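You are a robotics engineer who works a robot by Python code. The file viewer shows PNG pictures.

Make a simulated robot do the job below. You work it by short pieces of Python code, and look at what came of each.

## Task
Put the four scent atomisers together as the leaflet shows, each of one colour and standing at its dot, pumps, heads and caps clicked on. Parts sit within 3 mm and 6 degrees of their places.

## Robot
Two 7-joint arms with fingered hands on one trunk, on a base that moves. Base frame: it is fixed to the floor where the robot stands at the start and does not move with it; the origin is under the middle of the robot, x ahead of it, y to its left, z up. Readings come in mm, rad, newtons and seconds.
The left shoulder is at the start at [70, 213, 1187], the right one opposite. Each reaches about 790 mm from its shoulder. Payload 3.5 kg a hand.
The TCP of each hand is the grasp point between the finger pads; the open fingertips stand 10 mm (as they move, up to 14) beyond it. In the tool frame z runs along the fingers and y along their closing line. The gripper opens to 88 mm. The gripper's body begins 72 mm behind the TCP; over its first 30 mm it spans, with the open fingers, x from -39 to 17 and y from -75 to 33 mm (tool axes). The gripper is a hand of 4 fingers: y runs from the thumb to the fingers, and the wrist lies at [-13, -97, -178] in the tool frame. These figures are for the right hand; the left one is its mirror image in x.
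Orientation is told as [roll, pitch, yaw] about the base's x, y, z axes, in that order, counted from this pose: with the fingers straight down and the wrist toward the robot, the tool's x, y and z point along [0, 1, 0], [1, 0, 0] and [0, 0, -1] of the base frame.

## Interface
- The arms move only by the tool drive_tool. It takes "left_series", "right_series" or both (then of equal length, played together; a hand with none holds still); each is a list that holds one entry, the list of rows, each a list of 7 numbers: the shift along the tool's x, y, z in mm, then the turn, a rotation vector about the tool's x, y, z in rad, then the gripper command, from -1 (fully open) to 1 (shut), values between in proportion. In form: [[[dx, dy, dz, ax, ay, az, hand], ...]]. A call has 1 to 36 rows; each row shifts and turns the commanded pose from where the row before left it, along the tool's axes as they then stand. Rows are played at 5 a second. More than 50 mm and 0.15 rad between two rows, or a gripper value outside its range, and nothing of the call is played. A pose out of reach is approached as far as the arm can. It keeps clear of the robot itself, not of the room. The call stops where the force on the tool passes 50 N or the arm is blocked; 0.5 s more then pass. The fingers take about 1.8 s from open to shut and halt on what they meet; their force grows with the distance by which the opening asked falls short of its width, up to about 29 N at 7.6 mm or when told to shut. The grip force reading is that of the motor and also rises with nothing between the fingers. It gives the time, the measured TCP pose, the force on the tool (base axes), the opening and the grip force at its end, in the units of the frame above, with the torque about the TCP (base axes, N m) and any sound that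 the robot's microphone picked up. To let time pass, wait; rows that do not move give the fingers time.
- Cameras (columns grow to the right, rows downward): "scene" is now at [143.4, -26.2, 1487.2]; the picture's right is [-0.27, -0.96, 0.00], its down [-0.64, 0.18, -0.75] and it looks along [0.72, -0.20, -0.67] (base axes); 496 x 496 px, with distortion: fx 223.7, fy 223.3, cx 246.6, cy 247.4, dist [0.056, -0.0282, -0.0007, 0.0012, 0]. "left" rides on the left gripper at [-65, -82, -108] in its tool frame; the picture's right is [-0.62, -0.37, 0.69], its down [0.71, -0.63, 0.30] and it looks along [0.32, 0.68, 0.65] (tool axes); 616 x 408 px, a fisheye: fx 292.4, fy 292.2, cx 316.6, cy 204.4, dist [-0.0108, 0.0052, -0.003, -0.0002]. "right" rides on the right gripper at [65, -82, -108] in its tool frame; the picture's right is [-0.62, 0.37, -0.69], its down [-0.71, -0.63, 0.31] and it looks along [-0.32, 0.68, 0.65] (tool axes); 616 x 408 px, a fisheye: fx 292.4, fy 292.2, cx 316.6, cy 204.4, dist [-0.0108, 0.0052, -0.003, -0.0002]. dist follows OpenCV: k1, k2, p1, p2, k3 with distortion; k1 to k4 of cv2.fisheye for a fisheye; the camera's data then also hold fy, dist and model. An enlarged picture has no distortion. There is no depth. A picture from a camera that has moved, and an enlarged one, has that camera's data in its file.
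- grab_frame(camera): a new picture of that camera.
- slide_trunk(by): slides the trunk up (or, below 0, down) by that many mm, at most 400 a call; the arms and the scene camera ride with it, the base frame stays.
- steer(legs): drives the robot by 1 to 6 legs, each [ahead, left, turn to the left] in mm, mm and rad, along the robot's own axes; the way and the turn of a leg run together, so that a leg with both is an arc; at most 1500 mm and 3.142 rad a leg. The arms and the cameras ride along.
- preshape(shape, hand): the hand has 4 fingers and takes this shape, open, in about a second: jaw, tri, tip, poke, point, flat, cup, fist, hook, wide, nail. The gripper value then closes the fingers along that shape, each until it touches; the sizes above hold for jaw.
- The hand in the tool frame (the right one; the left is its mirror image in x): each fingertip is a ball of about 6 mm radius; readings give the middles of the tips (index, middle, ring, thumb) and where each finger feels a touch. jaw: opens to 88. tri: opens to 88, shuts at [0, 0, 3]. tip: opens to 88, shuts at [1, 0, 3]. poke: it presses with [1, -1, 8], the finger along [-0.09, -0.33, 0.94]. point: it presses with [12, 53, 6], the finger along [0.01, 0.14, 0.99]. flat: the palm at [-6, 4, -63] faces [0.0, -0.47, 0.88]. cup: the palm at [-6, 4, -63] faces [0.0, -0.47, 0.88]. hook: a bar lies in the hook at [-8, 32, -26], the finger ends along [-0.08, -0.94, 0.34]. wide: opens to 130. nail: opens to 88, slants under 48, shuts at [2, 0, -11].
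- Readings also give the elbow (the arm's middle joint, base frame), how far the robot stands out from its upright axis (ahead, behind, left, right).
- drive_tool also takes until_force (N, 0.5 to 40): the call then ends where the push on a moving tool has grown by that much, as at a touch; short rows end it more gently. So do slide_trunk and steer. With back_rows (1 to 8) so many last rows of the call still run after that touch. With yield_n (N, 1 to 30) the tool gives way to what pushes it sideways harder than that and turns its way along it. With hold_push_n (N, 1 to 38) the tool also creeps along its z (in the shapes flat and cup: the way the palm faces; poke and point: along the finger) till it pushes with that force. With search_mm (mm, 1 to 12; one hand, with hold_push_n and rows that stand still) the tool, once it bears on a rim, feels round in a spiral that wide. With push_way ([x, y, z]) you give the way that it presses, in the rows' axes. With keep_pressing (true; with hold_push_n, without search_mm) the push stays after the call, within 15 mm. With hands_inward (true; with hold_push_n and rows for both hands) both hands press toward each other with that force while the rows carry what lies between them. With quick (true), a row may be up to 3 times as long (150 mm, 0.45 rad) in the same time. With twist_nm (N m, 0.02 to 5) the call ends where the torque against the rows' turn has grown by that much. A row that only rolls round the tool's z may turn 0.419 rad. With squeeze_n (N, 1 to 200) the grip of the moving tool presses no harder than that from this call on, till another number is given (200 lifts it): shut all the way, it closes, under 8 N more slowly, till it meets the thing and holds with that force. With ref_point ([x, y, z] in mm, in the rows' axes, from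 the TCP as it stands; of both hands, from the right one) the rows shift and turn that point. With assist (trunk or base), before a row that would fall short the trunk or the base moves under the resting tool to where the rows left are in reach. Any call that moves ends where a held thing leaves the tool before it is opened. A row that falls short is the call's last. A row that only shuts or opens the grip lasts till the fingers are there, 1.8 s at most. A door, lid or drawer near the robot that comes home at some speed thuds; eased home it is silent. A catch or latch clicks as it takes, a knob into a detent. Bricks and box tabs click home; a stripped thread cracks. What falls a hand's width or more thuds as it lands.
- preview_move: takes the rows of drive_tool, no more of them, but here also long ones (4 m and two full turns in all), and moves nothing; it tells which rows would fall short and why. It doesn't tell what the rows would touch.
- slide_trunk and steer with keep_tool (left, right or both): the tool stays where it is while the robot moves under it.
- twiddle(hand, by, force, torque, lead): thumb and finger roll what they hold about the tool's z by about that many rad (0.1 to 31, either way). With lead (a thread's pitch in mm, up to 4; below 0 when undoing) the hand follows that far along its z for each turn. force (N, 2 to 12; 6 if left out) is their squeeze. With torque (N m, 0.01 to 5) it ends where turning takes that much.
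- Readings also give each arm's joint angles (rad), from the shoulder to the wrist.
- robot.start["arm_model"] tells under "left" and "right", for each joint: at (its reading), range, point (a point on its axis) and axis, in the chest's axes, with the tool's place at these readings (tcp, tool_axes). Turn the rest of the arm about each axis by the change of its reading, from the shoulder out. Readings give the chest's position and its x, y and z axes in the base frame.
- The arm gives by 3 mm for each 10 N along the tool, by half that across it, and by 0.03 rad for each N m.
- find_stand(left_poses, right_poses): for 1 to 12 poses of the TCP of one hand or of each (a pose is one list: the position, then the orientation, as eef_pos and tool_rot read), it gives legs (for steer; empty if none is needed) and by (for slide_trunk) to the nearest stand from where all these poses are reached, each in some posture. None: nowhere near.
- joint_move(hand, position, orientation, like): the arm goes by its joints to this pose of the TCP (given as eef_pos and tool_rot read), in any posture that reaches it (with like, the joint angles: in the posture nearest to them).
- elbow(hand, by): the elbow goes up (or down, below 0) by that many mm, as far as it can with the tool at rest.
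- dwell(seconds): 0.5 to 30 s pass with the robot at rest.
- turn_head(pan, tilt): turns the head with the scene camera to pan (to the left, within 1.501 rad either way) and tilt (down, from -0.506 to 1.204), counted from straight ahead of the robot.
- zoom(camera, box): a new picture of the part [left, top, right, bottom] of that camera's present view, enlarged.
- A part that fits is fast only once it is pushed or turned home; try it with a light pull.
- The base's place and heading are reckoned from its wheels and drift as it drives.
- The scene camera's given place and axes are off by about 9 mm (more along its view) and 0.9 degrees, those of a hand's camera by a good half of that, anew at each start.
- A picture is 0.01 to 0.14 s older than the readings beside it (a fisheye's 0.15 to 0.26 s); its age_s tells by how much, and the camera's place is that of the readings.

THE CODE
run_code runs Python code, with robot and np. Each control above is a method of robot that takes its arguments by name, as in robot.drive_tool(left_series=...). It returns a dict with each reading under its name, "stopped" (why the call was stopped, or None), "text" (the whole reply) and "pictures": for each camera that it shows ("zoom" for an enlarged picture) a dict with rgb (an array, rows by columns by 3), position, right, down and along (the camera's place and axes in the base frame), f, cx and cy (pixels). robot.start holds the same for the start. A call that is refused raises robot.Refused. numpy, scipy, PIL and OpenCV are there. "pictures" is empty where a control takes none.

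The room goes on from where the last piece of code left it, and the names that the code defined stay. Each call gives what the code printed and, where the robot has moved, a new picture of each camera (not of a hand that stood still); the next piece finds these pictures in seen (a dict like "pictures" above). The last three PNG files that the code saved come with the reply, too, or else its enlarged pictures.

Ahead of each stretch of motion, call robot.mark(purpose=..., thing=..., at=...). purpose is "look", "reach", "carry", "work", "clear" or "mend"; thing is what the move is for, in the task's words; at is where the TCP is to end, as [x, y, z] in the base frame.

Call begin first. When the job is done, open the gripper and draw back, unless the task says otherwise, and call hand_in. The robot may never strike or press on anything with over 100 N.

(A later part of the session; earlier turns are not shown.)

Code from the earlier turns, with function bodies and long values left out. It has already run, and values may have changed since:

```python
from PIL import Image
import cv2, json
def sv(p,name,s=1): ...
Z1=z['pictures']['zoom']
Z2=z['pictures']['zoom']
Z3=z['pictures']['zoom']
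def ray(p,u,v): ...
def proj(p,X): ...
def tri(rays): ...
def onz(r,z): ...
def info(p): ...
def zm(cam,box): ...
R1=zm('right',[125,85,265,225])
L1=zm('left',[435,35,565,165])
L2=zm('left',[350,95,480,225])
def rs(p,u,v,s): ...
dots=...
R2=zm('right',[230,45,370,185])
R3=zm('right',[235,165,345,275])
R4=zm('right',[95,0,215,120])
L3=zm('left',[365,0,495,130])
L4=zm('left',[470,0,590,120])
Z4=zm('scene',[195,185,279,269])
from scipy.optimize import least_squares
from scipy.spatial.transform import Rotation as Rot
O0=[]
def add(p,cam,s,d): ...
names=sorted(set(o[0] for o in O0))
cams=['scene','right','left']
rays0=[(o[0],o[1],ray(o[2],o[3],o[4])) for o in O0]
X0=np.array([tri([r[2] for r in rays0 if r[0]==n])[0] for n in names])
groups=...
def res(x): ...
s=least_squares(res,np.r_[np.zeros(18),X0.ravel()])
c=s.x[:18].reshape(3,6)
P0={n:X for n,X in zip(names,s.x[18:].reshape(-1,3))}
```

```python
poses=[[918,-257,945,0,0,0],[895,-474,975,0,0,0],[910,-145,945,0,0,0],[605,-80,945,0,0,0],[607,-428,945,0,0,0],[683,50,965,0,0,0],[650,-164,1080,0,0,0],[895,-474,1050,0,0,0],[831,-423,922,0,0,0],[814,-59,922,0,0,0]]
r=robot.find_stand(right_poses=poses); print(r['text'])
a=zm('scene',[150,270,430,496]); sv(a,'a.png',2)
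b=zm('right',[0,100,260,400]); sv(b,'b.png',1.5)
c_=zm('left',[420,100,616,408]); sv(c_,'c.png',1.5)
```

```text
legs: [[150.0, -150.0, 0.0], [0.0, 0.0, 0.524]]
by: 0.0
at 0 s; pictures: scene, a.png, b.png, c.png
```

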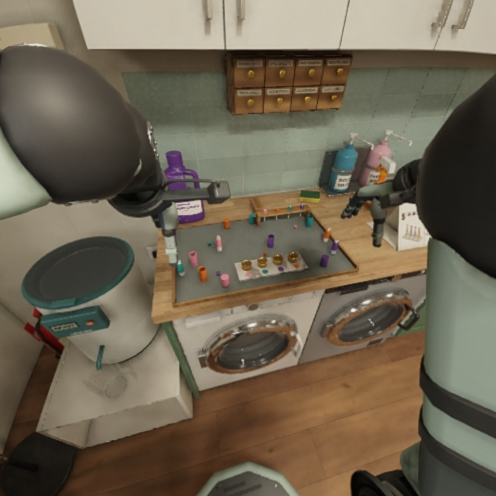

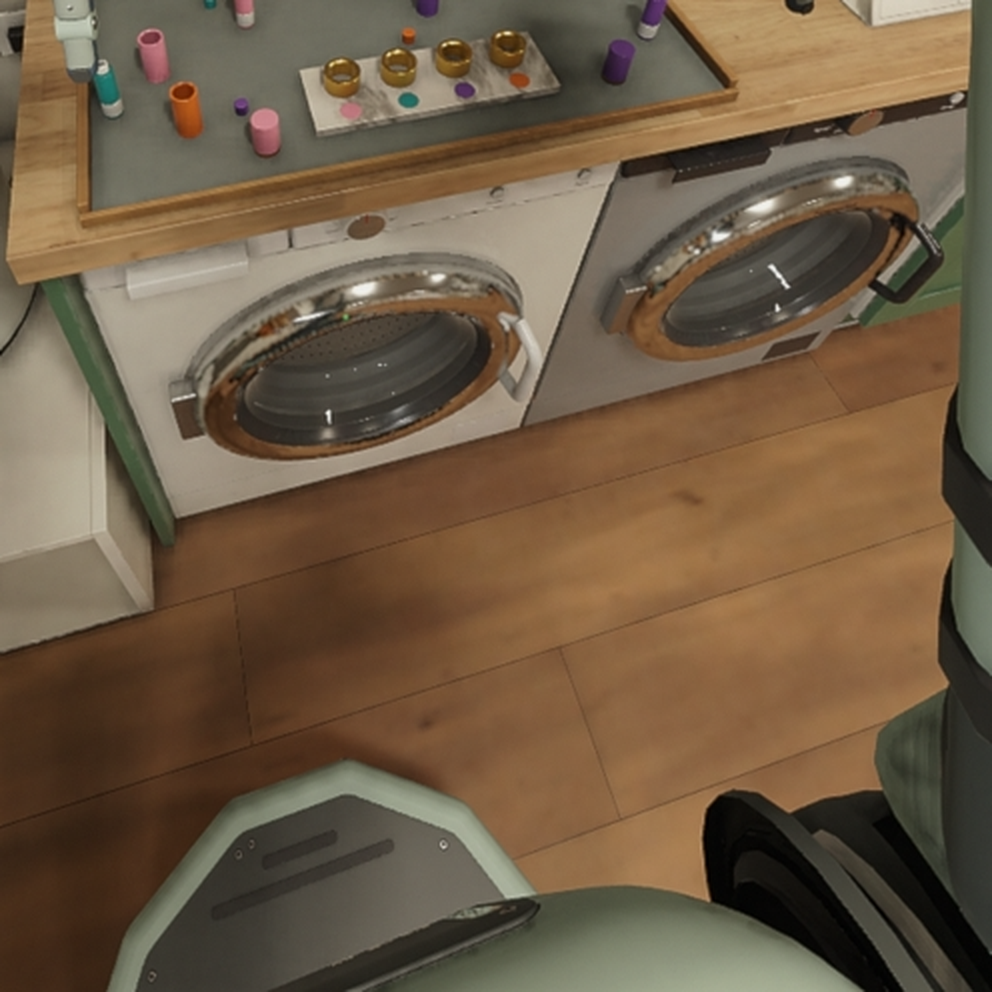

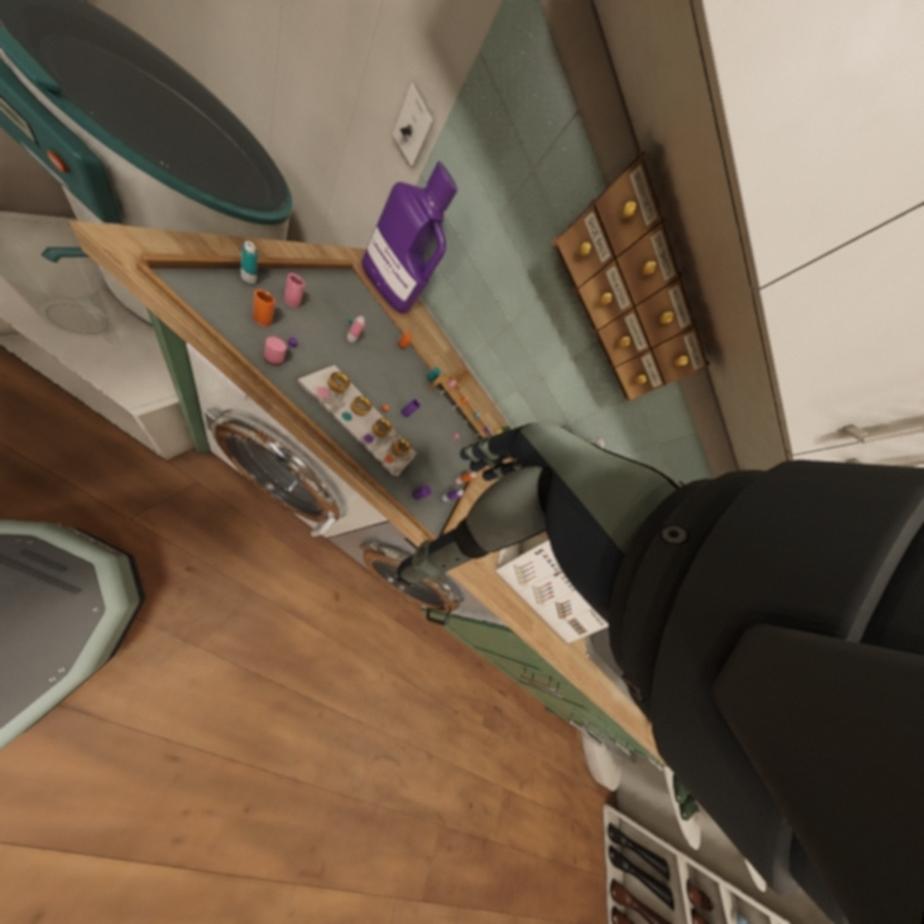

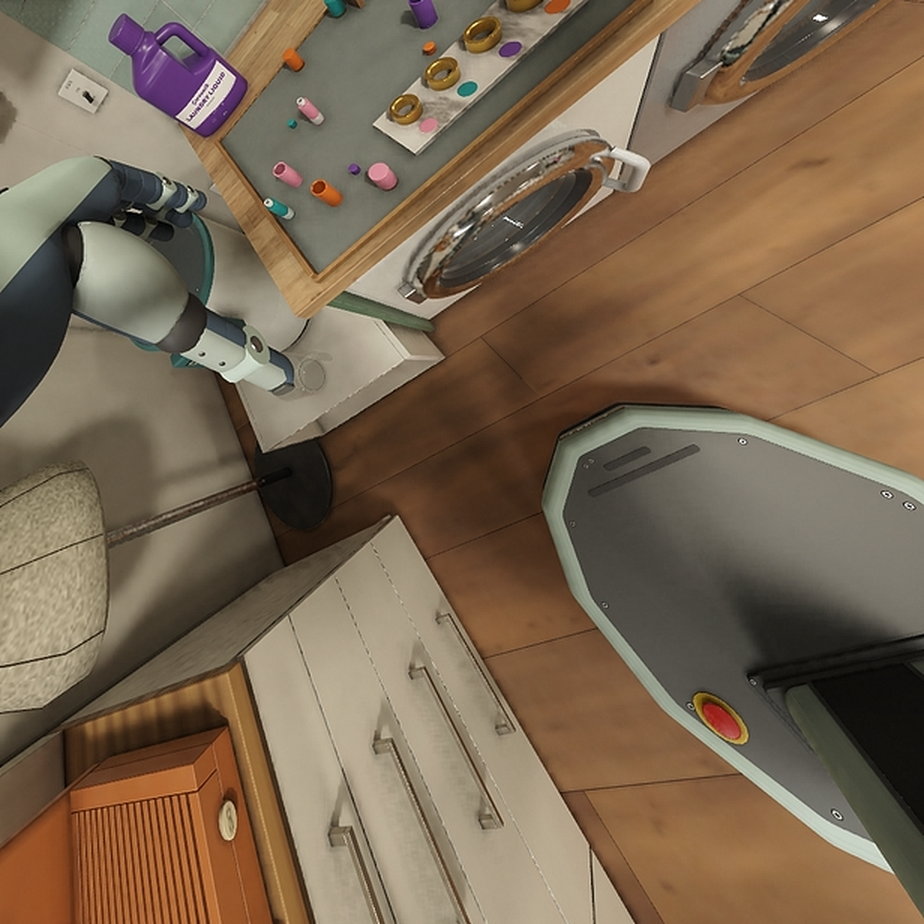

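```python
S0=robot.start['pictures']
print('machine floor line',onz(rs(a,175,518,2),0),onz(rs(a,525,425,2),0),onz(rs(a,810,352,2),0))
print('base front',tri([rs(a,345,760,2),rs(b,141,590,1.5),rs(c_,557,437,1.5)]))
print('handle',tri([rs(a,535,360,2),rs(b,318,532,1.5),rs(c_,645,165,1.5)]))
print('counter corner',tri([rs(a,8,260,2),rs(b,72,224,1.5),rs(c_,305,315,1.5)]))
print('drawer',tri([ray(S0['scene'],233,113),rs(b,556,245,1.5)]), 'cab',tri([ray(S0['scene'],225,50),rs(b,760,287,1.5)]))
print('leaflet bl',tri([ray(S0['scene'],398,251),rs(b,498,569,1.5)]), onz(rs(b,567,642,1.5),910))
print('wall',onz(ray(S0['scene'],260,193),910))
print('bottle',tri([ray(S0['scene'],174,153),rs(b,446,172,1.5),rs(c_,122,25,1.5)]))
AM=robot.start['arm_model']
def fk(side,q):
    m=AM[side]; R=np.eye(3); t=np.zeros(3); pts=[]
    for i in range(7):
        ax=np.array(m['axis'][i]); p=np.array(m['point'][i]); Ri=Rot.from_rotvec(ax/np.linalg.norm(ax)*(q[i]-m['at'][i])).as_matrix()
        pts.append(R@p+t)
        t=R@(p-Ri@p)+t; R=R@Ri
    return R@np.array(m['tcp'])+t, R@np.array(m['tool_axes']).T, np.array(pts)
RD=np.array([[0,1,0],[1,0,0],[0,0,-1.]]).T
def rpy2R(rpy): return Rot.from_euler('xyz',rpy).as_matrix()@RD
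def ik(side,p,R,q0,w=0.02):
    rg=np.array(AM[side]['range'])
    def f(q):
        a,b,_=fk(side,q); return np.r_[(a-p),Rot.from_matrix(b@R.T).as_rotvec()*300,(q-q0)*w*50]
    s=least_squares(f,np.clip(q0,rg[:,0]+.051,rg[:,1]-.051),bounds=(rg[:,0]+.05,rg[:,1]-.05))
    return s.x,np.linalg.norm(s.fun[:6])
np.set_printoptions(precision=2,suppress=True,linewidth=170)
q0=np.array(AM['right']['at'])
for base in [(150,0),(200,0),(200,-100)]:
  for dz in [0,-100,90]:
    print(base,dz)
    for p in [[918,-257,945],[895,-474,975],[605,-80,945],[683,50,965],[650,-164,1080],[650,-250,960],[814,-59,922]]:
        q,e=ik('right',np.array(p)-[base[0]+2,base[1],1187+dz],rpy2R([0,0,0]),q0)
        print('  ',p,q,round(e,1),fk('right',q)[2][3]+[base[0],base[1],1187+dz])
```

```text
machine floor line [629.6 122.5   0. ] [ 607.8 -492.7    0. ] [  582.8 -1070.7     0. ]
base front (array([253.5, -64.4, 335.9]), [np.float64(11.189715989904482), np.float64(129.22077959809272), np.float64(124.16378880911444)])
handle (array([ 523.3, -382.2,  496.7]), [np.float64(2.665290233385388), np.float64(6.557183100355057), np.float64(8.953810353238612)])
counter corner (array([551.3, 135.6, 904.9]), [np.float64(6.101513264654478), np.float64(3.621475615406591), np.float64(4.32592699462705)])
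drawer (array([1051.3, -227.6, 1301. ]), [np.float64(4.730077574693415), np.float64(4.730077574693309)]) cab (array([ 571.9, -234.2, 1429.1]), [np.float64(128.22364210145793), np.float64(128.22364210145798)])
leaflet bl (array([ 701.5, -905. ,  774. ]), [np.float64(1.728897127368489), np.float64(1.728897127368443)]) [  601.8 -1161.1   910. ]
wall [1167.2 -387.1  910. ]
bottle (array([ 993.8,    1.2, 1199.5]), [np.float64(7.174762446837249), np.float64(6.413566870662551), np.float64(0.8475341316750122)])
(150, 0) 0
   [918, -257, 945] [ 1.56  0.1   0.07  0.2  -0.   -0.7  -0.12] 14.1 [ 510.7  -240.07 1154.81]
   [895, -474, 975] [ 1.6   0.47  0.31  0.2  -0.   -0.76 -0.56] 42.8 [ 485.06 -338.06 1168.33]
   [605, -80, 945] [ 2.53 -0.35  0.31  2.2   0.2   0.32  0.49] 0.0 [ 397.24 -102.03 1395.85]
   [683, 50, 965] [ 2.29 -0.35  0.63  1.6   0.6  -0.05  0.37] 0.0 [ 436.59  -94.49 1348.72]
   [650, -164, 1080] [ 2.81 -0.35 -0.17  2.1  -0.34 -0.07  0.22] 0.0 [ 333.26 -114.99 1442.5 ]
   [650, -250, 960] [ 2.31 -0.35 -0.58  2.09 -0.65  0.33  0.05] 0.0 [ 441.66 -125.37 1360.85]
   [814, -59, 922] [ 2.   -0.35 -0.03  1.16  0.05 -0.21  0.34] 0.0 [ 481.66 -111.23 1276.14]
(150, 0) -100
   [918, -257, 945] [ 1.72  0.1   0.05  0.2  -0.   -0.86 -0.11] 11.7 [ 512.02 -240.27 1104.12]
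   [895, -474, 975] [ 1.78  0.46  0.2   0.2  -0.   -0.91 -0.5 ] 44.0 [ 484.35 -337.99 1115.1 ]
   [605, -80, 945] [ 2.89 -0.35  0.27  2.22  0.    0.02  0.44] 0.0 [ 313.1  -103.06 1346.01]
   [683, 50, 965] [ 2.57 -0.35  0.59  1.6   0.46 -0.31  0.39] 0.0 [ 383.15  -95.21 1303.68]
   [650, -164, 1080] [ 2.92 -0.35 -0.3   1.88 -0.52 -0.4   0.28] 16.8 [ 305.94 -118.44 1354.46]
   [650, -250, 960] [ 2.61 -0.35 -0.59  2.09 -0.67  0.03  0.04] 0.0 [ 381.61 -125.47 1318.58]
   [814, -59, 922] [ 2.22 -0.35 -0.03  1.21 -0.04 -0.37  0.37] 0.0 [ 454.85 -111.3  1233.51]
(150, 0) 90
   [918, -257, 945] [ 1.41  0.1   0.1   0.2  -0.   -0.53 -0.14] 28.9 [ 502.64 -239.01 1201.35]
   [895, -474, 975] [ 1.44  0.47  0.42  0.2  -0.   -0.62 -0.62] 53.5 [ 480.12 -335.16 1216.53]
   [605, -80, 945] [ 2.17 -0.35  0.29  2.07  0.35  0.51  0.52] 0.0 [ 458.58 -102.72 1410.66]
   [683, 50, 965] [ 1.99 -0.35  0.62  1.48  0.69  0.14  0.3 ] 0.0 [ 474.35  -94.75 1367.34]
   [650, -164, 1080] [ 2.57 -0.35 -0.14  2.13 -0.26  0.21  0.23] 0.0 [ 391.87 -114.25 1496.26]
   [650, -250, 960] [ 2.02 -0.35 -0.58  1.99 -0.6   0.54  0.12] 0.0 [ 482.19 -125.41 1378.67]
   [814, -59, 922] [ 1.73 -0.35 -0.08  0.98  0.09 -0.14  0.34] 0.0 [ 496.23 -112.74 1293.38]
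(200, 0) 0
   [918, -257, 945] [ 1.81 -0.05 -0.56  0.79 -0.52 -0.28  0.44] 0.0 [ 559.92 -213.63 1235.46]
   [895, -474, 975] [ 1.61  0.51  0.32  0.2  -0.01 -0.84 -0.59] 4.2 [ 529.81 -348.95 1170.49]
   [605, -80, 945] [ 2.59 -0.35  0.45  2.37  0.32  0.42  0.62] 0.0 [ 432.75  -98.71 1405.84]
   [683, 50, 965] [ 2.38 -0.35  0.72  1.79  0.66  0.03  0.49] 0.0 [ 470.03  -92.49 1367.77]
   [650, -164, 1080] [ 2.92 -0.35 -0.15  2.27 -0.35 -0.    0.18] 9.4 [ 356.57 -114.34 1452.78]
   [650, -250, 960] [ 2.37 -0.35 -0.59  2.29 -0.71  0.43 -0.09] 0.0 [ 481.04 -125.52 1373.86]
   [814, -59, 922] [ 2.14 -0.35  0.08  1.46  0.11 -0.04  0.34] 0.0 [ 514.88 -108.17 1313.27]
(200, 0) -100
   [918, -257, 945] [ 2.   -0.03 -0.54  0.79 -0.59 -0.46  0.44] 0.0 [ 545.69 -217.79 1189.42]
   [895, -474, 975] [ 1.8   0.5   0.2   0.2  -0.01 -1.   -0.53] 6.3 [ 528.78 -348.13 1119.86]
   [605, -80, 945] [ 2.92 -0.14  0.53  2.39  0.32  0.08  0.48] 0.0 [ 355.55 -157.12 1365.14]
   [683, 50, 965] [ 2.71 -0.35  0.67  1.81  0.45 -0.25  0.51] 0.0 [ 400.09  -93.47 1324.55]
   [650, -164, 1080] [ 2.92 -0.35 -0.41  1.95 -0.66 -0.4   0.23] 53.9 [ 355.12 -121.15 1355.67]
   [650, -250, 960] [ 2.73 -0.35 -0.58  2.29 -0.67  0.08 -0.08] 0.0 [ 402.84 -125.17 1336.45]
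   [814, -59, 922] [ 2.39 -0.35  0.08  1.5   0.02 -0.23  0.36] 0.0 [ 476.63 -108.3  1270.02]
(200, 0) 90
   [918, -257, 945] [ 1.57  0.01 -0.49  0.58 -0.41 -0.26  0.41] 0.0 [ 562.37 -228.89 1253.28]
   [895, -474, 975] [ 1.43  0.51  0.45  0.2  -0.   -0.69 -0.66] 14.8 [ 524.81 -345.47 1215.59]
   [605, -80, 945] [ 2.17 -0.35  0.41  2.23  0.54  0.63  0.67] 0.0 [ 507.43  -99.55 1410.09]
   [683, 50, 965] [ 2.04 -0.35  0.71  1.68  0.78  0.24  0.44] 0.0 [ 518.43  -92.85 1380.59]
   [650, -164, 1080] [ 2.67 -0.35 -0.08  2.32 -0.24  0.31  0.21] 0.0 [ 418.85 -112.67 1512.12]
   [650, -250, 960] [ 2.04 -0.35 -0.58  2.18 -0.68  0.67 -0.01] 0.0 [ 529.94 -125.39 1384.37]
   [814, -59, 922] [ 1.88 -0.35  0.05  1.31  0.16  0.06  0.33] 0.0 [ 539.69 -109.14 1333.42]
(200, -100) 0
   [918, -257, 945] [ 1.83 -0.26 -0.55  0.83 -0.44 -0.3   0.59] 0.0 [ 553.28 -251.91 1237.68]
   [895, -474, 975] [ 1.87  0.21 -0.56  0.75 -0.63 -0.34  0.26] 0.0 [ 547.21 -387.86 1249.44]
   [605, -80, 945] [ 2.44 -0.35  0.82  2.13  0.74  0.21  0.74] 0.0 [ 456.29 -190.51 1380.9 ]
   [683, 50, 965] [ 1.78 -0.35  1.41  1.22  1.42  0.38  0.  ] 1.6 [ 529.83 -183.75 1237.75]
   [650, -164, 1080] [ 2.92 -0.16  0.47  2.18  0.26 -0.1   0.4 ] 0.0 [ 356.11 -251.66 1463.83]
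   [650, -250, 960] [ 2.57 -0.35 -0.    2.3  -0.14  0.39  0.28] 0.0 [ 440.21 -210.52 1405.87]
   [814, -59, 922] [ 1.99 -0.35  0.49  1.17  0.56 -0.13  0.14] 0.0 [ 526.39 -197.62 1275.15]
(200, -100) -100
   [918, -257, 945] [ 2.02 -0.23 -0.52  0.83 -0.53 -0.47  0.59] 0.0 [ 539.72 -257.47 1191.04]
   [895, -474, 975] [ 2.05  0.24 -0.49  0.71 -0.64 -0.57  0.23] 0.0 [ 530.24 -395.04 1196.6 ]
   [605, -80, 945] [ 2.92 -0.35  0.76  2.16  0.37 -0.11  0.71] 0.0 [ 347.41 -191.78 1346.34]
   [683, 50, 965] [ 2.09 -0.35  1.41  1.21  1.42  0.07 -0.  ] 1.6 [ 501.95 -183.7  1215.43]
   [650, -164, 1080] [ 2.92  0.17  0.79  2.01  0.73 -0.39  0.16] 0.0 [ 352.09 -340.51 1370.16]
   [650, -250, 960] [ 2.92 -0.35 -0.04  2.3  -0.26  0.05  0.24] 0.0 [ 356.68 -211.42 1351.64]
   [814, -59, 922] [ 2.25 -0.35  0.48  1.23  0.5  -0.33  0.19] 0.0 [ 495.64 -197.83 1238.2 ]
(200, -100) 90
   [918, -257, 945] [ 1.59 -0.2  -0.53  0.63 -0.32 -0.27  0.57] 0.0 [ 559.63 -266.42 1257.78]
   [895, -474, 975] [ 1.65  0.25 -0.47  0.61 -0.55 -0.27  0.23] 0.0 [ 551.36 -397.12 1273.79]
   [605, -80, 945] [ 2.01 -0.35  0.78  1.99  0.95  0.45  0.7 ] 0.0 [ 519.94 -191.5  1375.2 ]
   [683, 50, 965] [ 1.47 -0.35  1.42  1.1   1.34  0.67 -0.14] 0.2 [ 532.99 -183.77 1248.03]
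   [650, -164, 1080] [ 2.7  -0.35  0.38  2.21  0.18  0.18  0.51] 0.0 [ 407.47 -200.32 1513.63]
   [650, -250, 960] [ 2.23 -0.35 -0.01  2.19 -0.02  0.61  0.34] 0.0 [ 503.93 -210.66 1424.56]
   [814, -59, 922] [ 1.7  -0.35  0.5   0.97  0.6  -0.    0.03] 0.0 [ 540.62 -197.56 1287.65]
at 0 s; pictures: none, as the robot has not moved
```

```python
a=zm('left',[520,0,616,96]); sv(a,'a.png',1.5); print(info(a))
for P in [[620,-800,910],[600,-1150,910],[700,-800,1130],[690,-1150,1130]]:
    print(P,proj(S0['left'],P),proj(S0['right'],P),proj(S0['scene'],P))
b=zm('right',[375,310,455,390]); sv(b,'b.png',1.5)
```

```text
{'position': array([ 364.4,  -49. , 1359.7]), 'right': array([-0.37, -0.62, -0.69]), 'down': array([-0.63,  0.71, -0.3 ]), 'along': array([ 0.68,  0.33, -0.65]), 'f': 369.5, 'cx': -176.6, 'cy': 792.3, 'age_s': 0.184, 'rgb': (616, 616, 3)}
[620, -800, 910] [[609.33 -35.28]] [[373.87 346.57]] [[406.45 243.93]]
[600, -1150, 910] [[632.32 -72.52]] [[427.95 397.08]] [[482.28 231.75]]
[700, -800, 1130] [[ 555.43 -117.85]] [[468.25 306.72]] [[418.86 181.26]]
[690, -1150, 1130] [[ 585.09 -137.48]] [[499.65 366.94]] [[497.73 170.82]]
at 0 s; pictures: a.png, b.png
```

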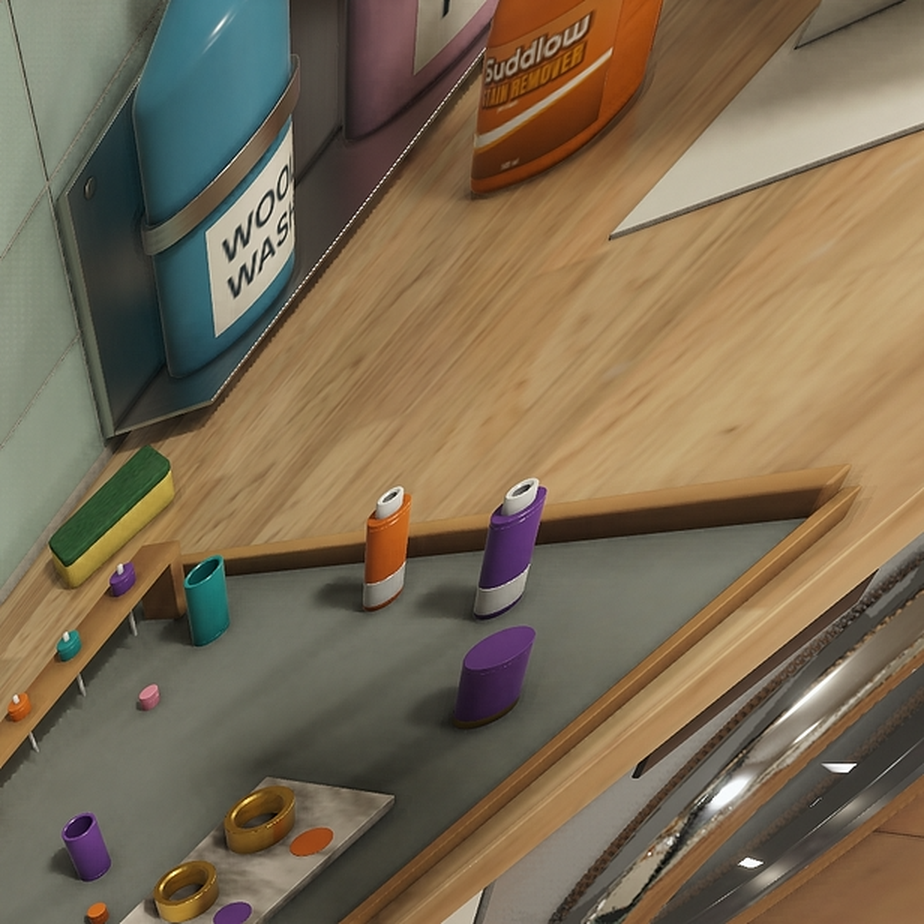

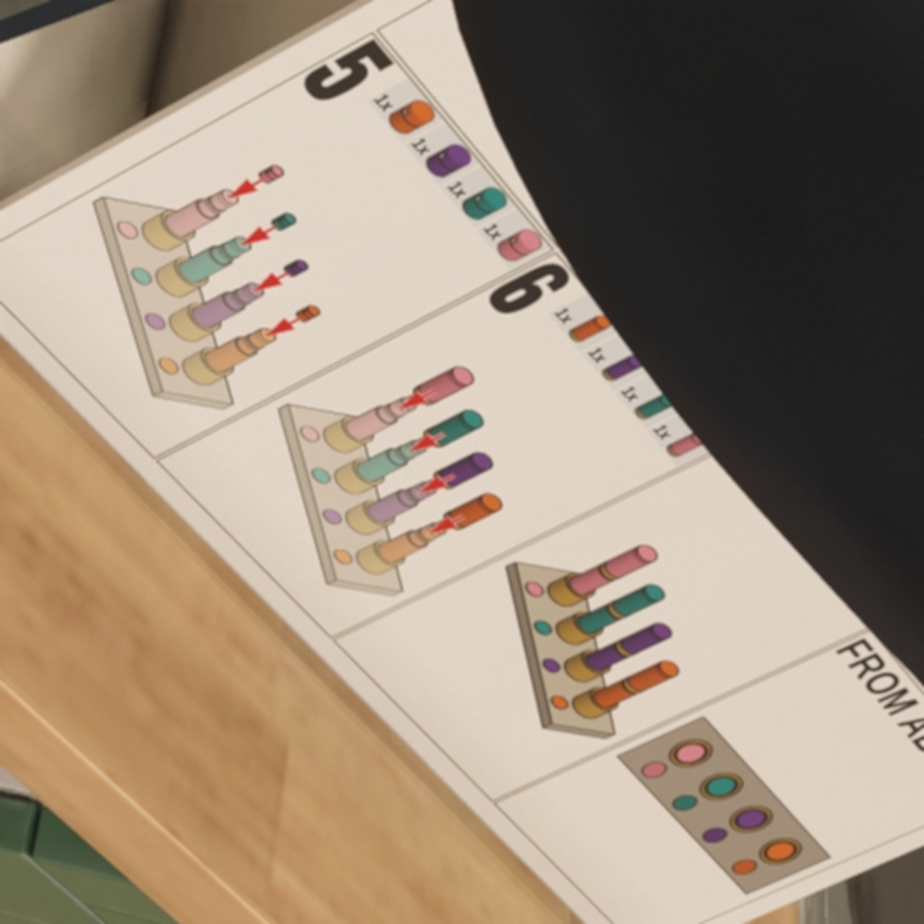

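```python
def margin(side,q):
    rg=np.array(AM[side]['range']); return np.minimum(q-rg[:,0],rg[:,1]-q)
def ikm(side,p,R,q0):
    rg=np.array(AM[side]['range']); mid=rg.mean(1); hw=(rg[:,1]-rg[:,0])/2
    def f(q):
        a,b,_=fk(side,q); return np.r_[(a-p),Rot.from_matrix(b@R.T).as_rotvec()*300,((q-mid)/hw)**4*1.0]
    s=least_squares(f,np.clip(q0,rg[:,0]+.021,rg[:,1]-.021),bounds=(rg[:,0]+.02,rg[:,1]-.02))
    return s.x,np.linalg.norm(s.fun[:6])
base=np.array([212,-100,1187])
qq=np.array([2.3,0,0.5,1.8,0.5,0,0.3])
for n,p in [('capT',[918,-257,945]),('pumpV',[895,-474,1040]),('capO',[910,-145,945]),('headP',[831,-423,926]),('capP',[605,-80,945]),('capV',[607,-428,945]),('vialT',[683,50,965]),('hiP',[653,-164,1070]),('loP',[653,-164,965]),('hiO',[649,-331,1070]),('loO',[649,-331,965])]:
    for yaw in [0,0.3,0.6]:
        q,e=ikm('right',np.array(p)-base,rpy2R([0,0,yaw]),qq)
        print(n,yaw,q,round(e,1),'m',round(margin('right',q).min(),2),'elb',(fk('right',q)[2][3]+base).round())
ql=np.array(AM['left']['at'])
for p,yaw in [([540,220,1100],-1.0),([560,200,1120],-0.9),([520,150,1120],-0.9)]:
    q,e=ik('left',np.array(p)-base,rpy2R([0,0,yaw]),ql); print(p,q,round(e,1),(fk('left',q)[2][3]+base).round())
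    q,e=ikm('left',np.array(p)-base,rpy2R([0,0,yaw]),q); print(p,q,round(e,1),(fk('left',q)[2][3]+base).round())
```

```text
capT 0 [ 1.76  0.19  0.93  0.83  0.74 -0.09 -0.74] 0.0 m 0.59 elb [ 571. -346. 1226.]
capT 0.3 [ 1.74  0.25  0.94  0.81  0.61 -0.25 -1.03] 0.0 m 0.66 elb [ 569. -364. 1221.]
capT 0.6 [ 1.74  0.23  0.74  0.7   0.34 -0.56 -1.13] 0.0 m 0.63 elb [ 571. -359. 1216.]
pumpV 0 [ 2.02  0.56  0.7   0.86  0.65 -0.42 -0.98] 0.0 m 0.82 elb [ 523. -454. 1280.]
pumpV 0.3 [ 1.98  0.55  0.59  0.73  0.43 -0.7  -1.14] 0.0 m 0.7 elb [ 527. -453. 1269.]
pumpV 0.6 [ 1.81  0.49  0.45  0.39 -0.   -1.09 -1.06] 0.0 m 0.35 elb [ 544. -439. 1227.]
capO 0 [ 1.7  -0.11  0.95  0.6   0.84 -0.11 -0.65] 0.0 m 0.29 elb [ 570. -256. 1210.]
capO 0.3 [ 1.7   0.    1.03  0.67  0.72 -0.18 -0.96] 0.0 m 0.4 elb [ 574. -288. 1210.]
capO 0.6 [ 1.71  0.01  0.83  0.64  0.46 -0.46 -1.06] 0.0 m 0.41 elb [ 574. -294. 1210.]
headP 0 [ 1.89  0.8   0.89  1.4   0.64  0.09 -0.93] 0.0 m 0.83 elb [ 495. -509. 1239.]
headP 0.3 [ 1.86  0.84  0.91  1.32  0.54 -0.13 -1.25] 0.0 m 0.93 elb [ 490. -516. 1231.]
headP 0.6 [ 1.91  0.76  0.68  1.2   0.31 -0.45 -1.39] 0.0 m 1.06 elb [ 500. -502. 1242.]
capP 0 [ 2.19 -0.18  1.04  2.13  1.13  0.29  0.68] 0.0 m 0.22 elb [ 520. -235. 1342.]
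capP 0.3 [2.13 0.   1.05 2.2  1.   0.44 0.26] 0.0 m 0.31 elb [ 537. -288. 1332.]
capP 0.6 [ 2.01  0.23  1.1   2.21  0.86  0.48 -0.28] 0.0 m 0.3 elb [ 549. -354. 1302.]
capV 0 [ 1.94  1.55  1.19  2.37  1.08  0.45 -0.87] 0.0 m 0.15 elb [ 315. -606. 1190.]
capV 0.3 [ 1.82  1.62  1.3   2.28  0.95  0.23 -1.29] 0.0 m 0.23 elb [ 293. -608. 1183.]
capV 0.6 [ 2.4   0.29 -0.76  2.17 -0.94 -0.01 -1.19] 0.0 m 0.34 elb [ 482. -415. 1378.]
vialT 0 [ 1.88 -0.38  1.29  1.29  1.34  0.26  0.12] 0.0 m 0.02 elb [ 533. -176. 1261.]
vialT 0.3 [ 1.92 -0.25  1.25  1.47  1.11  0.26 -0.14] 0.0 m 0.16 elb [ 545. -214. 1274.]
vialT 0.6 [ 1.85 -0.1   1.3   1.53  0.96  0.27 -0.53] 0.0 m 0.3 elb [ 561. -254. 1260.]
hiP 0 [2.49 0.27 1.04 2.18 1.05 0.03 0.26] 0.0 m 0.33 elb [ 466. -368. 1411.]
hiP 0.3 [ 2.39  0.47  1.12  2.2   0.99  0.09 -0.15] 0.0 m 0.31 elb [ 476. -422. 1380.]
hiP 0.6 [ 2.27  0.63  1.21  2.17  0.93  0.04 -0.57] 0.0 m 0.34 elb [ 480. -464. 1344.]
loP 0 [2.25 0.15 0.88 2.2  0.97 0.35 0.36] 0.0 m 0.31 elb [ 519. -333. 1360.]
loP 0.3 [ 2.15  0.39  0.96  2.22  0.88  0.42 -0.15] 0.0 m 0.29 elb [ 524. -403. 1329.]
loP 0.6 [ 2.01  0.61  1.09  2.19  0.8   0.35 -0.68] 0.0 m 0.32 elb [ 517. -460. 1285.]
hiO 0 [ 2.56  0.93  0.9   2.32  1.15  0.1  -0.27] 0.0 m 0.19 elb [ 400. -535. 1341.]
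hiO 0.3 [ 2.43  1.12  1.06  2.27  1.12  0.03 -0.71] 0.0 m 0.24 elb [ 389. -566. 1294.]
hiO 0.6 [ 2.32  1.2   1.16  2.18  1.06 -0.13 -1.1 ] 0.0 m 0.33 elb [ 383. -578. 1269.]
loO 0 [ 2.27  0.93  0.78  2.34  0.96  0.46 -0.32] 0.0 m 0.17 elb [ 440. -536. 1297.]
loO 0.3 [ 2.09  1.17  1.01  2.29  0.92  0.34 -0.85] 0.0 m 0.22 elb [ 407. -574. 1244.]
loO 0.6 [ 2.49  0.11 -0.43  2.21 -0.7   0.11 -0.9 ] 0.0 m 0.3 elb [ 477. -355. 1404.]
[540, 220, 1100] [ 2.92  1.54  0.86  2.17  1.42 -0.59 -1.73] 18.6 [ 305.  408. 1214.]
[540, 220, 1100] [ 2.95  1.55  0.85  2.17  1.45 -0.59 -1.74] 13.6 [ 303.  408. 1210.]
[560, 200, 1120] [ 2.89  1.49  0.95  2.19  1.4  -0.57 -1.56] 0.0 [ 307.  406. 1228.]
[560, 200, 1120] [ 2.44  1.5   1.42  2.19  1.44 -0.56 -1.57] 0.0 [ 314.  406. 1221.]
[520, 150, 1120] [ 2.92  1.51  1.06  2.45  1.33 -0.6  -1.25] 0.0 [ 303.  407. 1226.]
[520, 150, 1120] [ 2.37  1.52  1.62  2.45  1.37 -0.6  -1.25] 0.0 [ 309.  407. 1221.]
at 0 s; pictures: none, as the robot has not moved
```

```python
CAMT={'right':(np.array([65,-82,-108.]),np.array([[-0.62,0.37,-0.69],[-0.71,-0.63,0.31],[-0.32,0.68,0.65]])),
      'left':(np.array([-65,-82,-108.]),np.array([[-0.62,-0.37,0.69],[0.71,-0.63,0.30],[0.32,0.68,0.65]]))}
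def pose_of(r,side): return np.array(r[side+'_eef_pos'],float), rpy2R(r[side+'_tool_rot'])
for side in ['right','left']:
    p,R=pose_of(robot.start,side); c=S0[side]
    t=R.T@(c['position']-p); A=np.array([R.T@c[k] for k in ['right','down','along']]); print(side,t,A.round(4).tolist()); CAMT[side]=(t,A)
def camat(side,p,R):
    t,A=CAMT[side]; c=dict(S0[side]); c.pop('rgb'); c['position']=p+R@t
    for k,a in zip(['right','down','along'],A): c[k]=R@a
    return c
base=np.array([202,-100,1187])
rg=np.array(AM['left']['range']); mid=rg.mean(1); hw=(rg[:,1]-rg[:,0])/2
for want,px in [([480,150,1180],[430,130]),([480,150,1150],[470,150]),([470,130,1200],[430,100]),([500,170,1130],[500,150])]:
    def f(q):
        p,R,_=fk('left',q); c=camat('left',p+base,R)
        return np.r_[(c['position']-want)/15,(proj(c,[650,-250,990])[0]-px)/25,(q-ql)*1.2,((q-mid)/hw)**6*2]
    s=least_squares(f,ql,bounds=(rg[:,0]+.05,rg[:,1]-.05)); q=s.x; p,R,pts=fk('left',q); c=camat('left',p+base,R)
    print(q,'tcp',p+base,'rpy',Rot.from_matrix(R@RD.T).as_euler('xyz'),'cam',c['position'],proj(c,[650,-250,990])[0],'elb',pts[3]+base)
```

```text
right [  64.03  -81.33 -106.58] [[-0.6195, 0.37, -0.6924], [-0.7159, -0.6284, 0.3046], [-0.3224, 0.6843, 0.654]]
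left [ -65.59  -83.09 -107.05] [[-0.6215, -0.3685, 0.6914], [0.7131, -0.6314, 0.3047], [0.3243, 0.6823, 0.6552]]
[ 2.42  1.63  0.9   2.32  0.72 -0.43 -0.81] tcp [ 559.45   85.68 1068.02] rpy [-0.76 -0.1  -0.45] cam [ 485.33  150.48 1181.93] [426.54 127.03] elb [ 286.55  409.61 1179.4 ]
[ 2.36  1.74  0.8   2.35  0.59 -0.28 -0.82] tcp [ 571.32   87.7  1044.7 ] rpy [-0.86 -0.14 -0.28] cam [ 486.71  151.65 1151.56] [465.06 146.36] elb [ 262.64  408.02 1151.83]
[ 2.47  1.52  1.03  2.37  0.86 -0.38 -0.81] tcp [ 560.26   86.39 1085.39] rpy [-0.52 -0.09 -0.53] cam [ 476.86  130.59 1202.68] [425.31  97.53] elb [ 305.99  407.09 1209.41]
[ 2.31  1.79  0.76  2.3   0.65 -0.29 -0.59] tcp [ 563.23  105.32 1008.5 ] rpy [-1.04  0.16 -0.11] cam [ 505.4   171.18 1130.91] [497.1  145.79] elb [ 249.58  405.89 1140.79]
at 0 s; pictures: none, as the robot has not moved
```

```python
print('cab floor corner',onz(rs(c_,398,517,1.5),0),onz(rs(c_,590,850,1.5),0))
for z in [800,900,1000,1100]: print(z,onz(rs(c_,243,657,1.5),z),onz(rs(c_,222,728,1.5),z))
from scipy.spatial.transform import Slerp
from scipy.interpolate import PchipInterpolator
CMD={s:pose_of(robot.start,s) for s in ['left','right']}
GR={'left':-1.,'right':-1.}
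LAST=robot.start; LOG=[]
def gval(op): return float(np.clip(1-2*op/88.,-1,1))
def path(p0,R0,g0,wps,v=32.,w=0.11,n=None,r=30.,ease=True):
    """wps: list of (p,R,g) (R or g may be None); corners rounded by r; returns list of (p,R,g)"""
    P=[np.array(p0,float)];Rs=[R0];G=[g0]
    for p,R,g in wps:
        P.append(np.array(p,float)); Rs.append(Rs[-1] if R is None else R); G.append(G[-1] if g is None else g)
    L=[max(np.linalg.norm(P[i+1]-P[i]),Rot.from_matrix(Rs[i].T@Rs[i+1]).magnitude()*v/w,1e-3) for i in range(len(P)-1)]
    S=np.r_[0,np.cumsum(L)]; sl=Slerp(S,Rot.from_matrix(np.array(Rs))); P=np.array(P)
    lin=lambda s: np.array([np.interp(s,S,P[:,k]) for k in range(3)])
    def pos(s):
        for i in range(1,len(P)-1):
            rr=min(r,L[i-1]/2,L[i]/2)
            if abs(s-S[i])<rr:
                t=(s-S[i]+rr)/(2*rr); return (1-t)**2*lin(S[i]-rr)+2*t*(1-t)*P[i]+t*t*lin(S[i]+rr)
        return lin(s)
    if n is None: n=int(np.ceil(S[-1]/v))+(2 if ease else 0)
    ws=np.ones(n)
    if ease and n>=4:
        ws[0]=.4; ws[-1]=.25; ws[1]=.8; ws[-2]=.6
    ss=np.minimum(np.cumsum(ws)/ws.sum()*S[-1],S[-1])
    return [(pos(s),sl(s).as_matrix(),float(np.interp(s,S,G))) for s in ss]
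def torows(p0,R0,seq):
    rows=[];p,R=p0,R0
    for q,Q,g in seq:
        rows.append([float(x) for x in np.r_[R.T@(q-p),Rot.from_matrix(R.T@Q).as_rotvec(),g]]); p,R=q,Q
    return rows
def rpyof(R): return Rot.from_matrix(R@RD.T).as_euler('xyz')
def show(r,side='right',full=False):
    if full: print(r['text']); return
    print('t',r['time'],'pos',r[side+'_eef_pos'],'rot',r[side+'_tool_rot'],'F',r[side+'_ft_force'],'open',r[side+'_opening'],'gf',r[side+'_grasp_force'],'stop',r['stopped'])
    known=set(robot.start.keys())
    for k in r:
        if k not in known: print('   ',k,':',r[k])
```

```text
cab floor corner [259.78 602.59   0.  ] [-271.74  614.84    0.  ]
800 [266.84 559.91 800.  ] [214.07 642.32 800.  ]
900 [284.27 451.12 900.  ] [240.93 518.81 900.  ]
1000 [ 301.7   342.32 1000.  ] [ 267.79  395.29 1000.  ]
1100 [ 319.13  233.53 1100.  ] [ 294.65  271.77 1100.  ]
at 0 s; pictures: none, as the robot has not moved
```

```python
robot.mark(purpose='reach',thing='atomiser parts on the tray',at=[642,-448,1212])
r=robot.steer(legs=[[200,-100,0]]); print(r['text'])
robot.mark(purpose='look',thing='leaflet and tray',at=[642,-448,1212])
r=robot.turn_head(pan=-0.5,tilt=0.85); LAST=r; print(r['text'])
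```

```text
time: 2.5
left_eef_pos: [655.1, -80.1, 1253.6]
left_tool_rot: [0.002, 0.001, 0.0]
left_ft_force: [0.5, -0.8, 0.1]
left_moment: [0.04, 0.01, 0.0]
left_opening: 87.7
left_grasp_force: 0.0
left_shape: jaw
left_fingertips: [[-3.6, 48.9, 1.6], [8.5, 50.7, 2.4], [23.3, 50.5, 0.1], [0.0, -50.0, 1.2]]
left_joint angles: [2.862, 0.119, 1.051, 1.71, 1.052, -0.574, 0.003]
left_elbow: [372.2, 125.1, 1470.1]
right_eef_pos: [650.2, -445.8, 1214.1]
right_tool_rot: [0.001, 0.001, -0.002]
right_ft_force: [0.5, 0.4, 0.7]
right_moment: [0.03, 0.01, 0.02]
right_opening: 87.5
right_grasp_force: 0.1
right_shape: jaw
right_fingertips: [[5.1, 48.7, 2.2], [-9.2, 49.5, 2.9], [-23.1, 50.4, 0.5], [-0.2, -50.0, 1.2]]
right_joint angles: [2.794, -0.267, -1.093, 1.916, -1.093, -0.421, -0.045]
right_elbow: [390.3, -257.0, 1456.5]
trunk travel left (down, up): [-750.0, 90.0]
robot x, y, heading: [207.3, -92.7, 0.0]
stands out: [510.0, 265.0, 284.0, 399.0]
chest position: [210.6, -98.7, 1186.4]
chest axes: [[1.0, 0.0002, -0.0023], [-0.0002, 1.0, 0.0006], [0.0023, -0.0006, 1.0]]
head pan, tilt: [-0.274, 0.726]
time: 3.6
left_eef_pos: [655.0, -80.7, 1252.4]
left_tool_rot: [0.002, 0.001, 0.0]
left_ft_force: [0.2, -0.2, 0.5]
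left_moment: [0.02, -0.03, -0.05]
left_opening: 87.7
left_grasp_force: 0.0
left_shape: jaw
left_fingertips: [[-3.6, 48.9, 1.6], [8.5, 50.7, 2.4], [23.3, 50.5, 0.1], [0.0, -50.0, 1.2]]
left_joint angles: [2.861, 0.117, 1.049, 1.709, 1.052, -0.574, 0.003]
left_elbow: [375.6, 129.1, 1469.0]
right_eef_pos: [650.1, -446.2, 1212.5]
right_tool_rot: [0.001, 0.001, -0.002]
right_ft_force: [0.2, -0.7, 1.0]
right_moment: [0.0, 0.03, -0.01]
right_opening: 87.5
right_grasp_force: 0.0
right_shape: jaw
right_fingertips: [[5.1, 48.7, 2.2], [-9.2, 49.5, 2.9], [-23.1, 50.4, 0.5], [-0.2, -50.0, 1.2]]
right_joint angles: [2.793, -0.267, -1.091, 1.915, -1.093, -0.421, -0.044]
right_elbow: [392.9, -254.4, 1455.5]
trunk travel left (down, up): [-750.0, 90.0]
robot x, y, heading: [207.2, -92.7, 0.0]
stands out: [511.0, 265.0, 283.0, 399.0]
chest position: [210.7, -98.6, 1186.4]
chest axes: [[1.0, 0.0002, -0.0025], [-0.0002, 1.0, 0.0007], [0.0025, -0.0007, 1.0]]
head pan, tilt: [-0.497, 0.852]
at 4 s; pictures: scene, right, left
```

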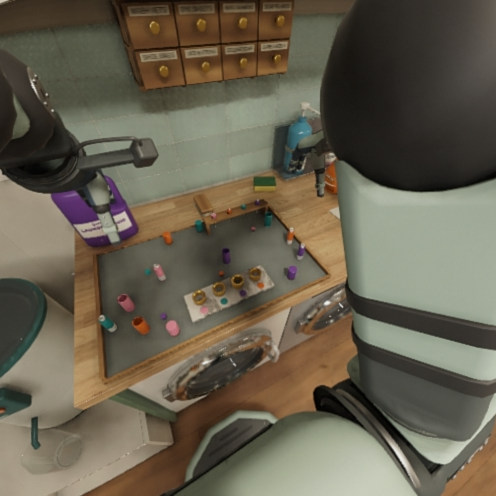

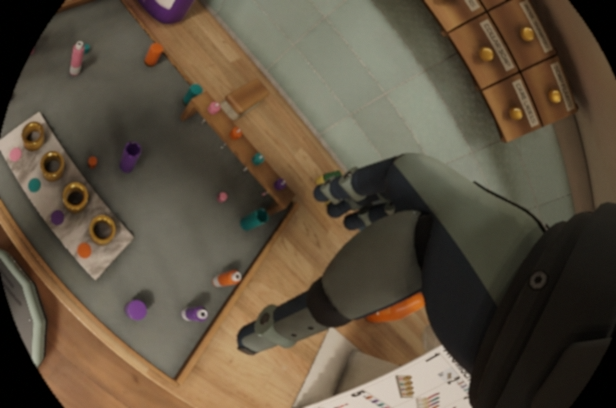

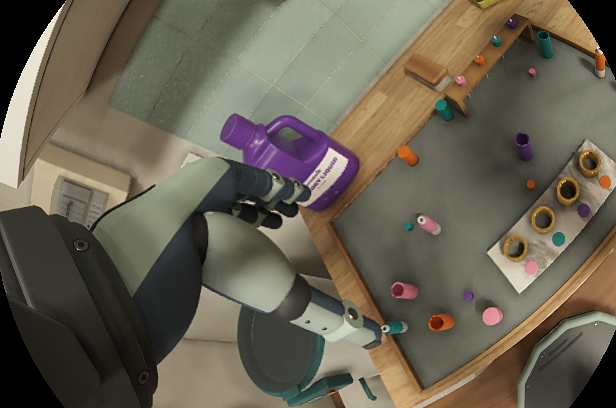

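```python
S1=dict(seen); RD1=LAST
a=zm('right',[375,335,485,408]); sv(a,'a.png',1.6)
im=Image.fromarray(a['rgb']).resize((1000,1000),Image.LANCZOS).rotate(70,expand=True); im.save('b.png')
```

```text
at 4 s; pictures: a.png, b.png
```

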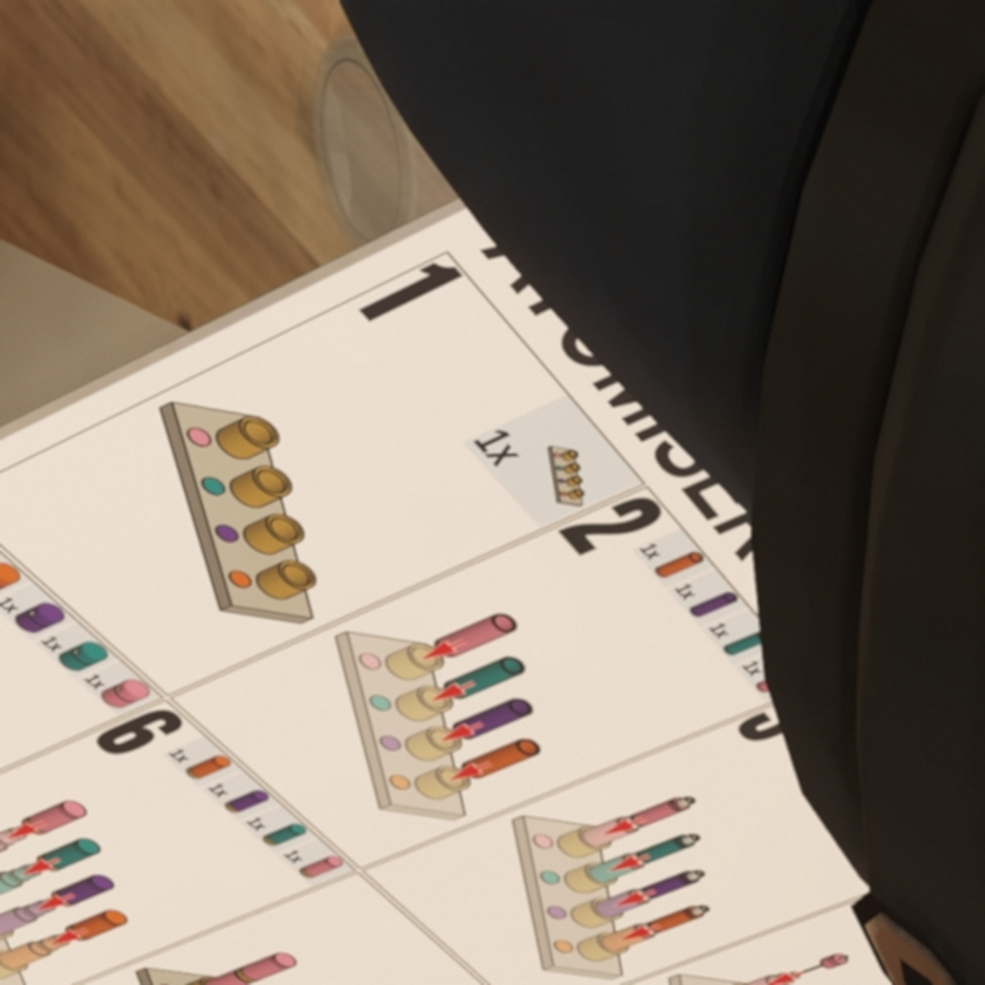

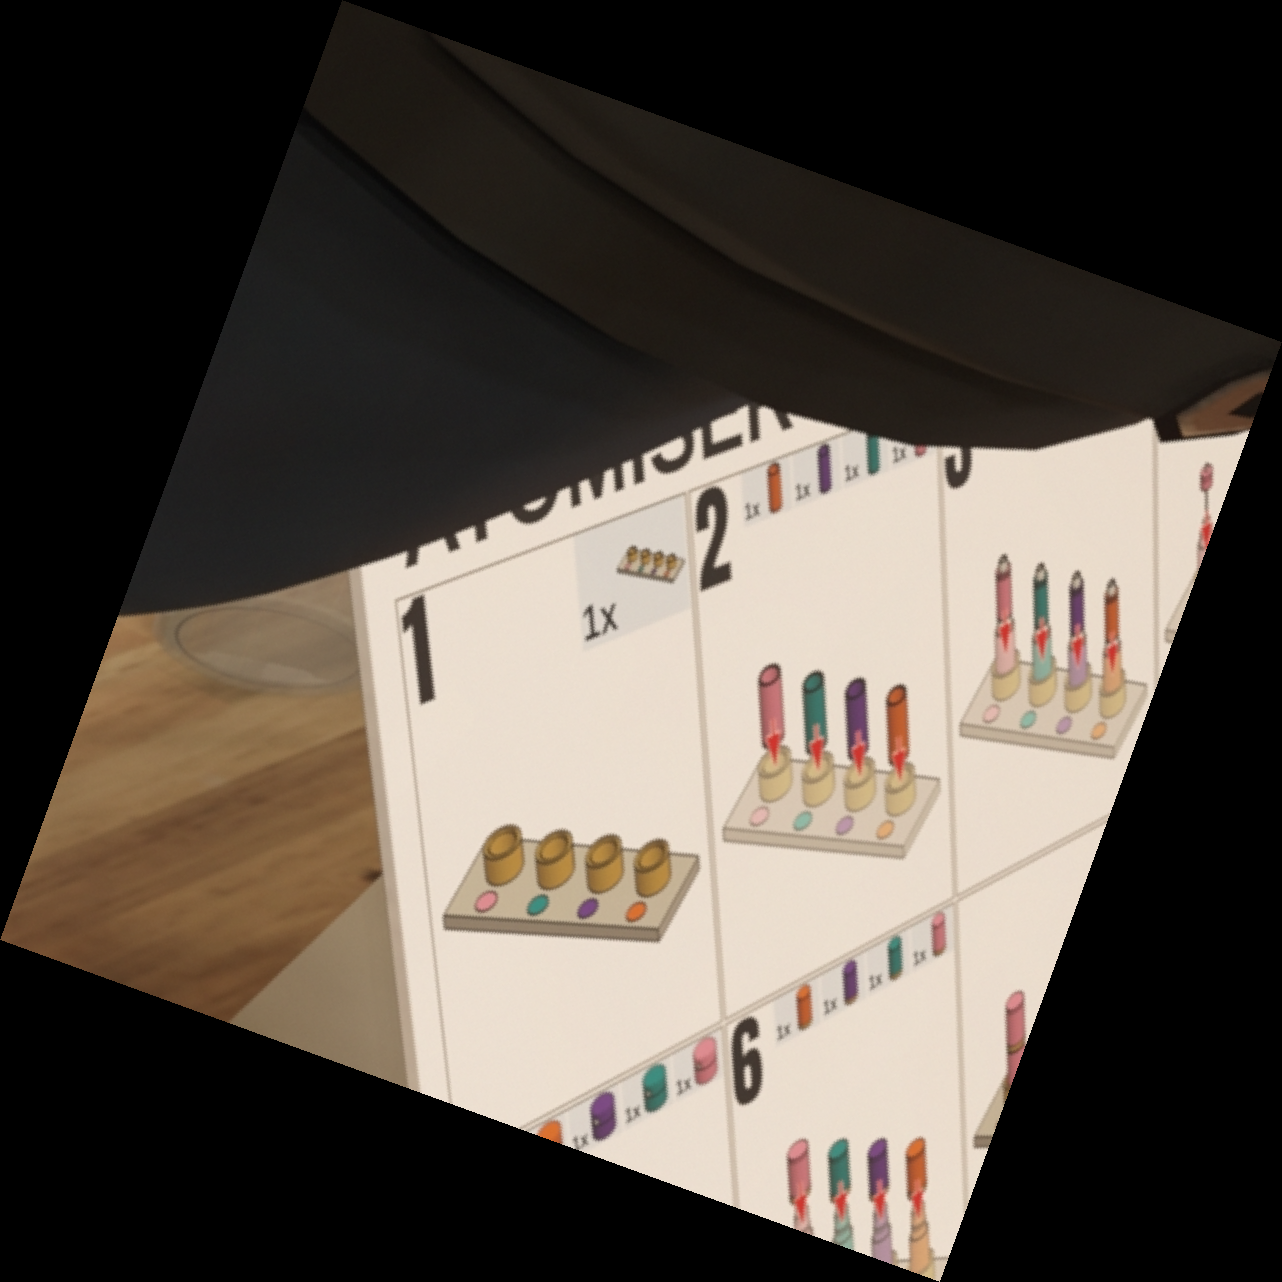

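```python
for side in ['right','left']:
    p,R=pose_of(RD1,side); c=S1[side]
    t=R.T@(c['position']-p); A=np.array([R.T@c[k] for k in ['right','down','along']]); print(side,t,A.round(4).tolist())
    for i in range(2):
        g=robot.grab_frame(camera=side); print(g['pictures'][side]['position'],g['pictures'][side]['along'].tolist(),g.get(side+'_eef_pos'))
print(g['text'])
VIEWS=[]   # dict(id,cam,base,pics)
def cover(cam,full,pts,size=None,maxn=12):
    W,H=(496,496) if cam=='scene' else (616,408); size=size or (84 if cam=='scene' else 100)
    uv=proj(full,pts); ok=[i for i,(u,v) in enumerate(uv) if 4<u<W-4 and 4<v<H-4]; out=[]
    while ok and len(out)<maxn:
        best=None
        for i in ok:
            for du in (-.3,0,.3):
                for dv in (-.3,0,.3):
                    c=uv[i]+np.array([du,dv])*size
                    inn=[j for j in ok if np.abs(uv[j]-c).max()<=size*.31]
                    if best is None or len(inn)>len(best): best=inn
        c=(uv[best].max(0)+uv[best].min(0))/2; c=np.clip(c,size/2,[W-size/2,H-size/2])
        out.append(zm(cam,[c[0]-size/2,c[1]-size/2,c[0]+size/2,c[1]+size/2])); ok=[j for j in ok if j not in best]
    return out
pts=np.array([P0[n]-[0,0,(P0[n][2]-916)/2 if not n.startswith('pump') else 10] for n in names])
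V1={c:cover(c,S1[c],pts,maxn=14) for c in cams}
for c in cams:
    ims=[p['rgb'] for p in V1[c]]; print(c,len(ims),[round(p['f']) for p in V1[c]])
    ims=[cv2.resize(i,(400,400),interpolation=cv2.INTER_AREA) for i in ims]
    while len(ims)%4: ims.append(np.zeros_like(ims[0]))
    Image.fromarray(np.vstack([np.hstack(ims[i:i+4]) for i in range(0,len(ims),4)])).save(c+'.png')
```

```text
right [  65.75  -81.04 -107.85] [[-0.6186, 0.37, -0.6931], [-0.7158, -0.6293, 0.3028], [-0.3241, 0.6835, 0.6541]]
[ 569.3 -380.4 1320.5] [0.6822, -0.3248, -0.6551] None
[ 569.3 -380.4 1320.5] [0.6822, -0.3248, -0.6551] None
left [ -64.58  -83.01 -109.85] [[-0.6201, -0.3693, 0.6922], [0.7144, -0.6304, 0.3038], [0.3241, 0.6829, 0.6547]]
[ 572.1 -145.5 1362.2] [0.6822, 0.3254, -0.6547] None
[ 572.1 -145.5 1362.2] [0.6822, 0.3254, -0.6547] None
taken
scene 8 [1326, 1322, 1335, 1322, 1321, 1322, 1324, 1340]
right 11 [645, 1363, 1641, 367, 306, 816, 1581, 841, 863, 1000, 1211]
left 11 [722, 672, 1040, 1370, 1494, 650, 841, 1347, 360, 1037, 844]
at 4 s; pictures: scene.png, right.png, left.png
```

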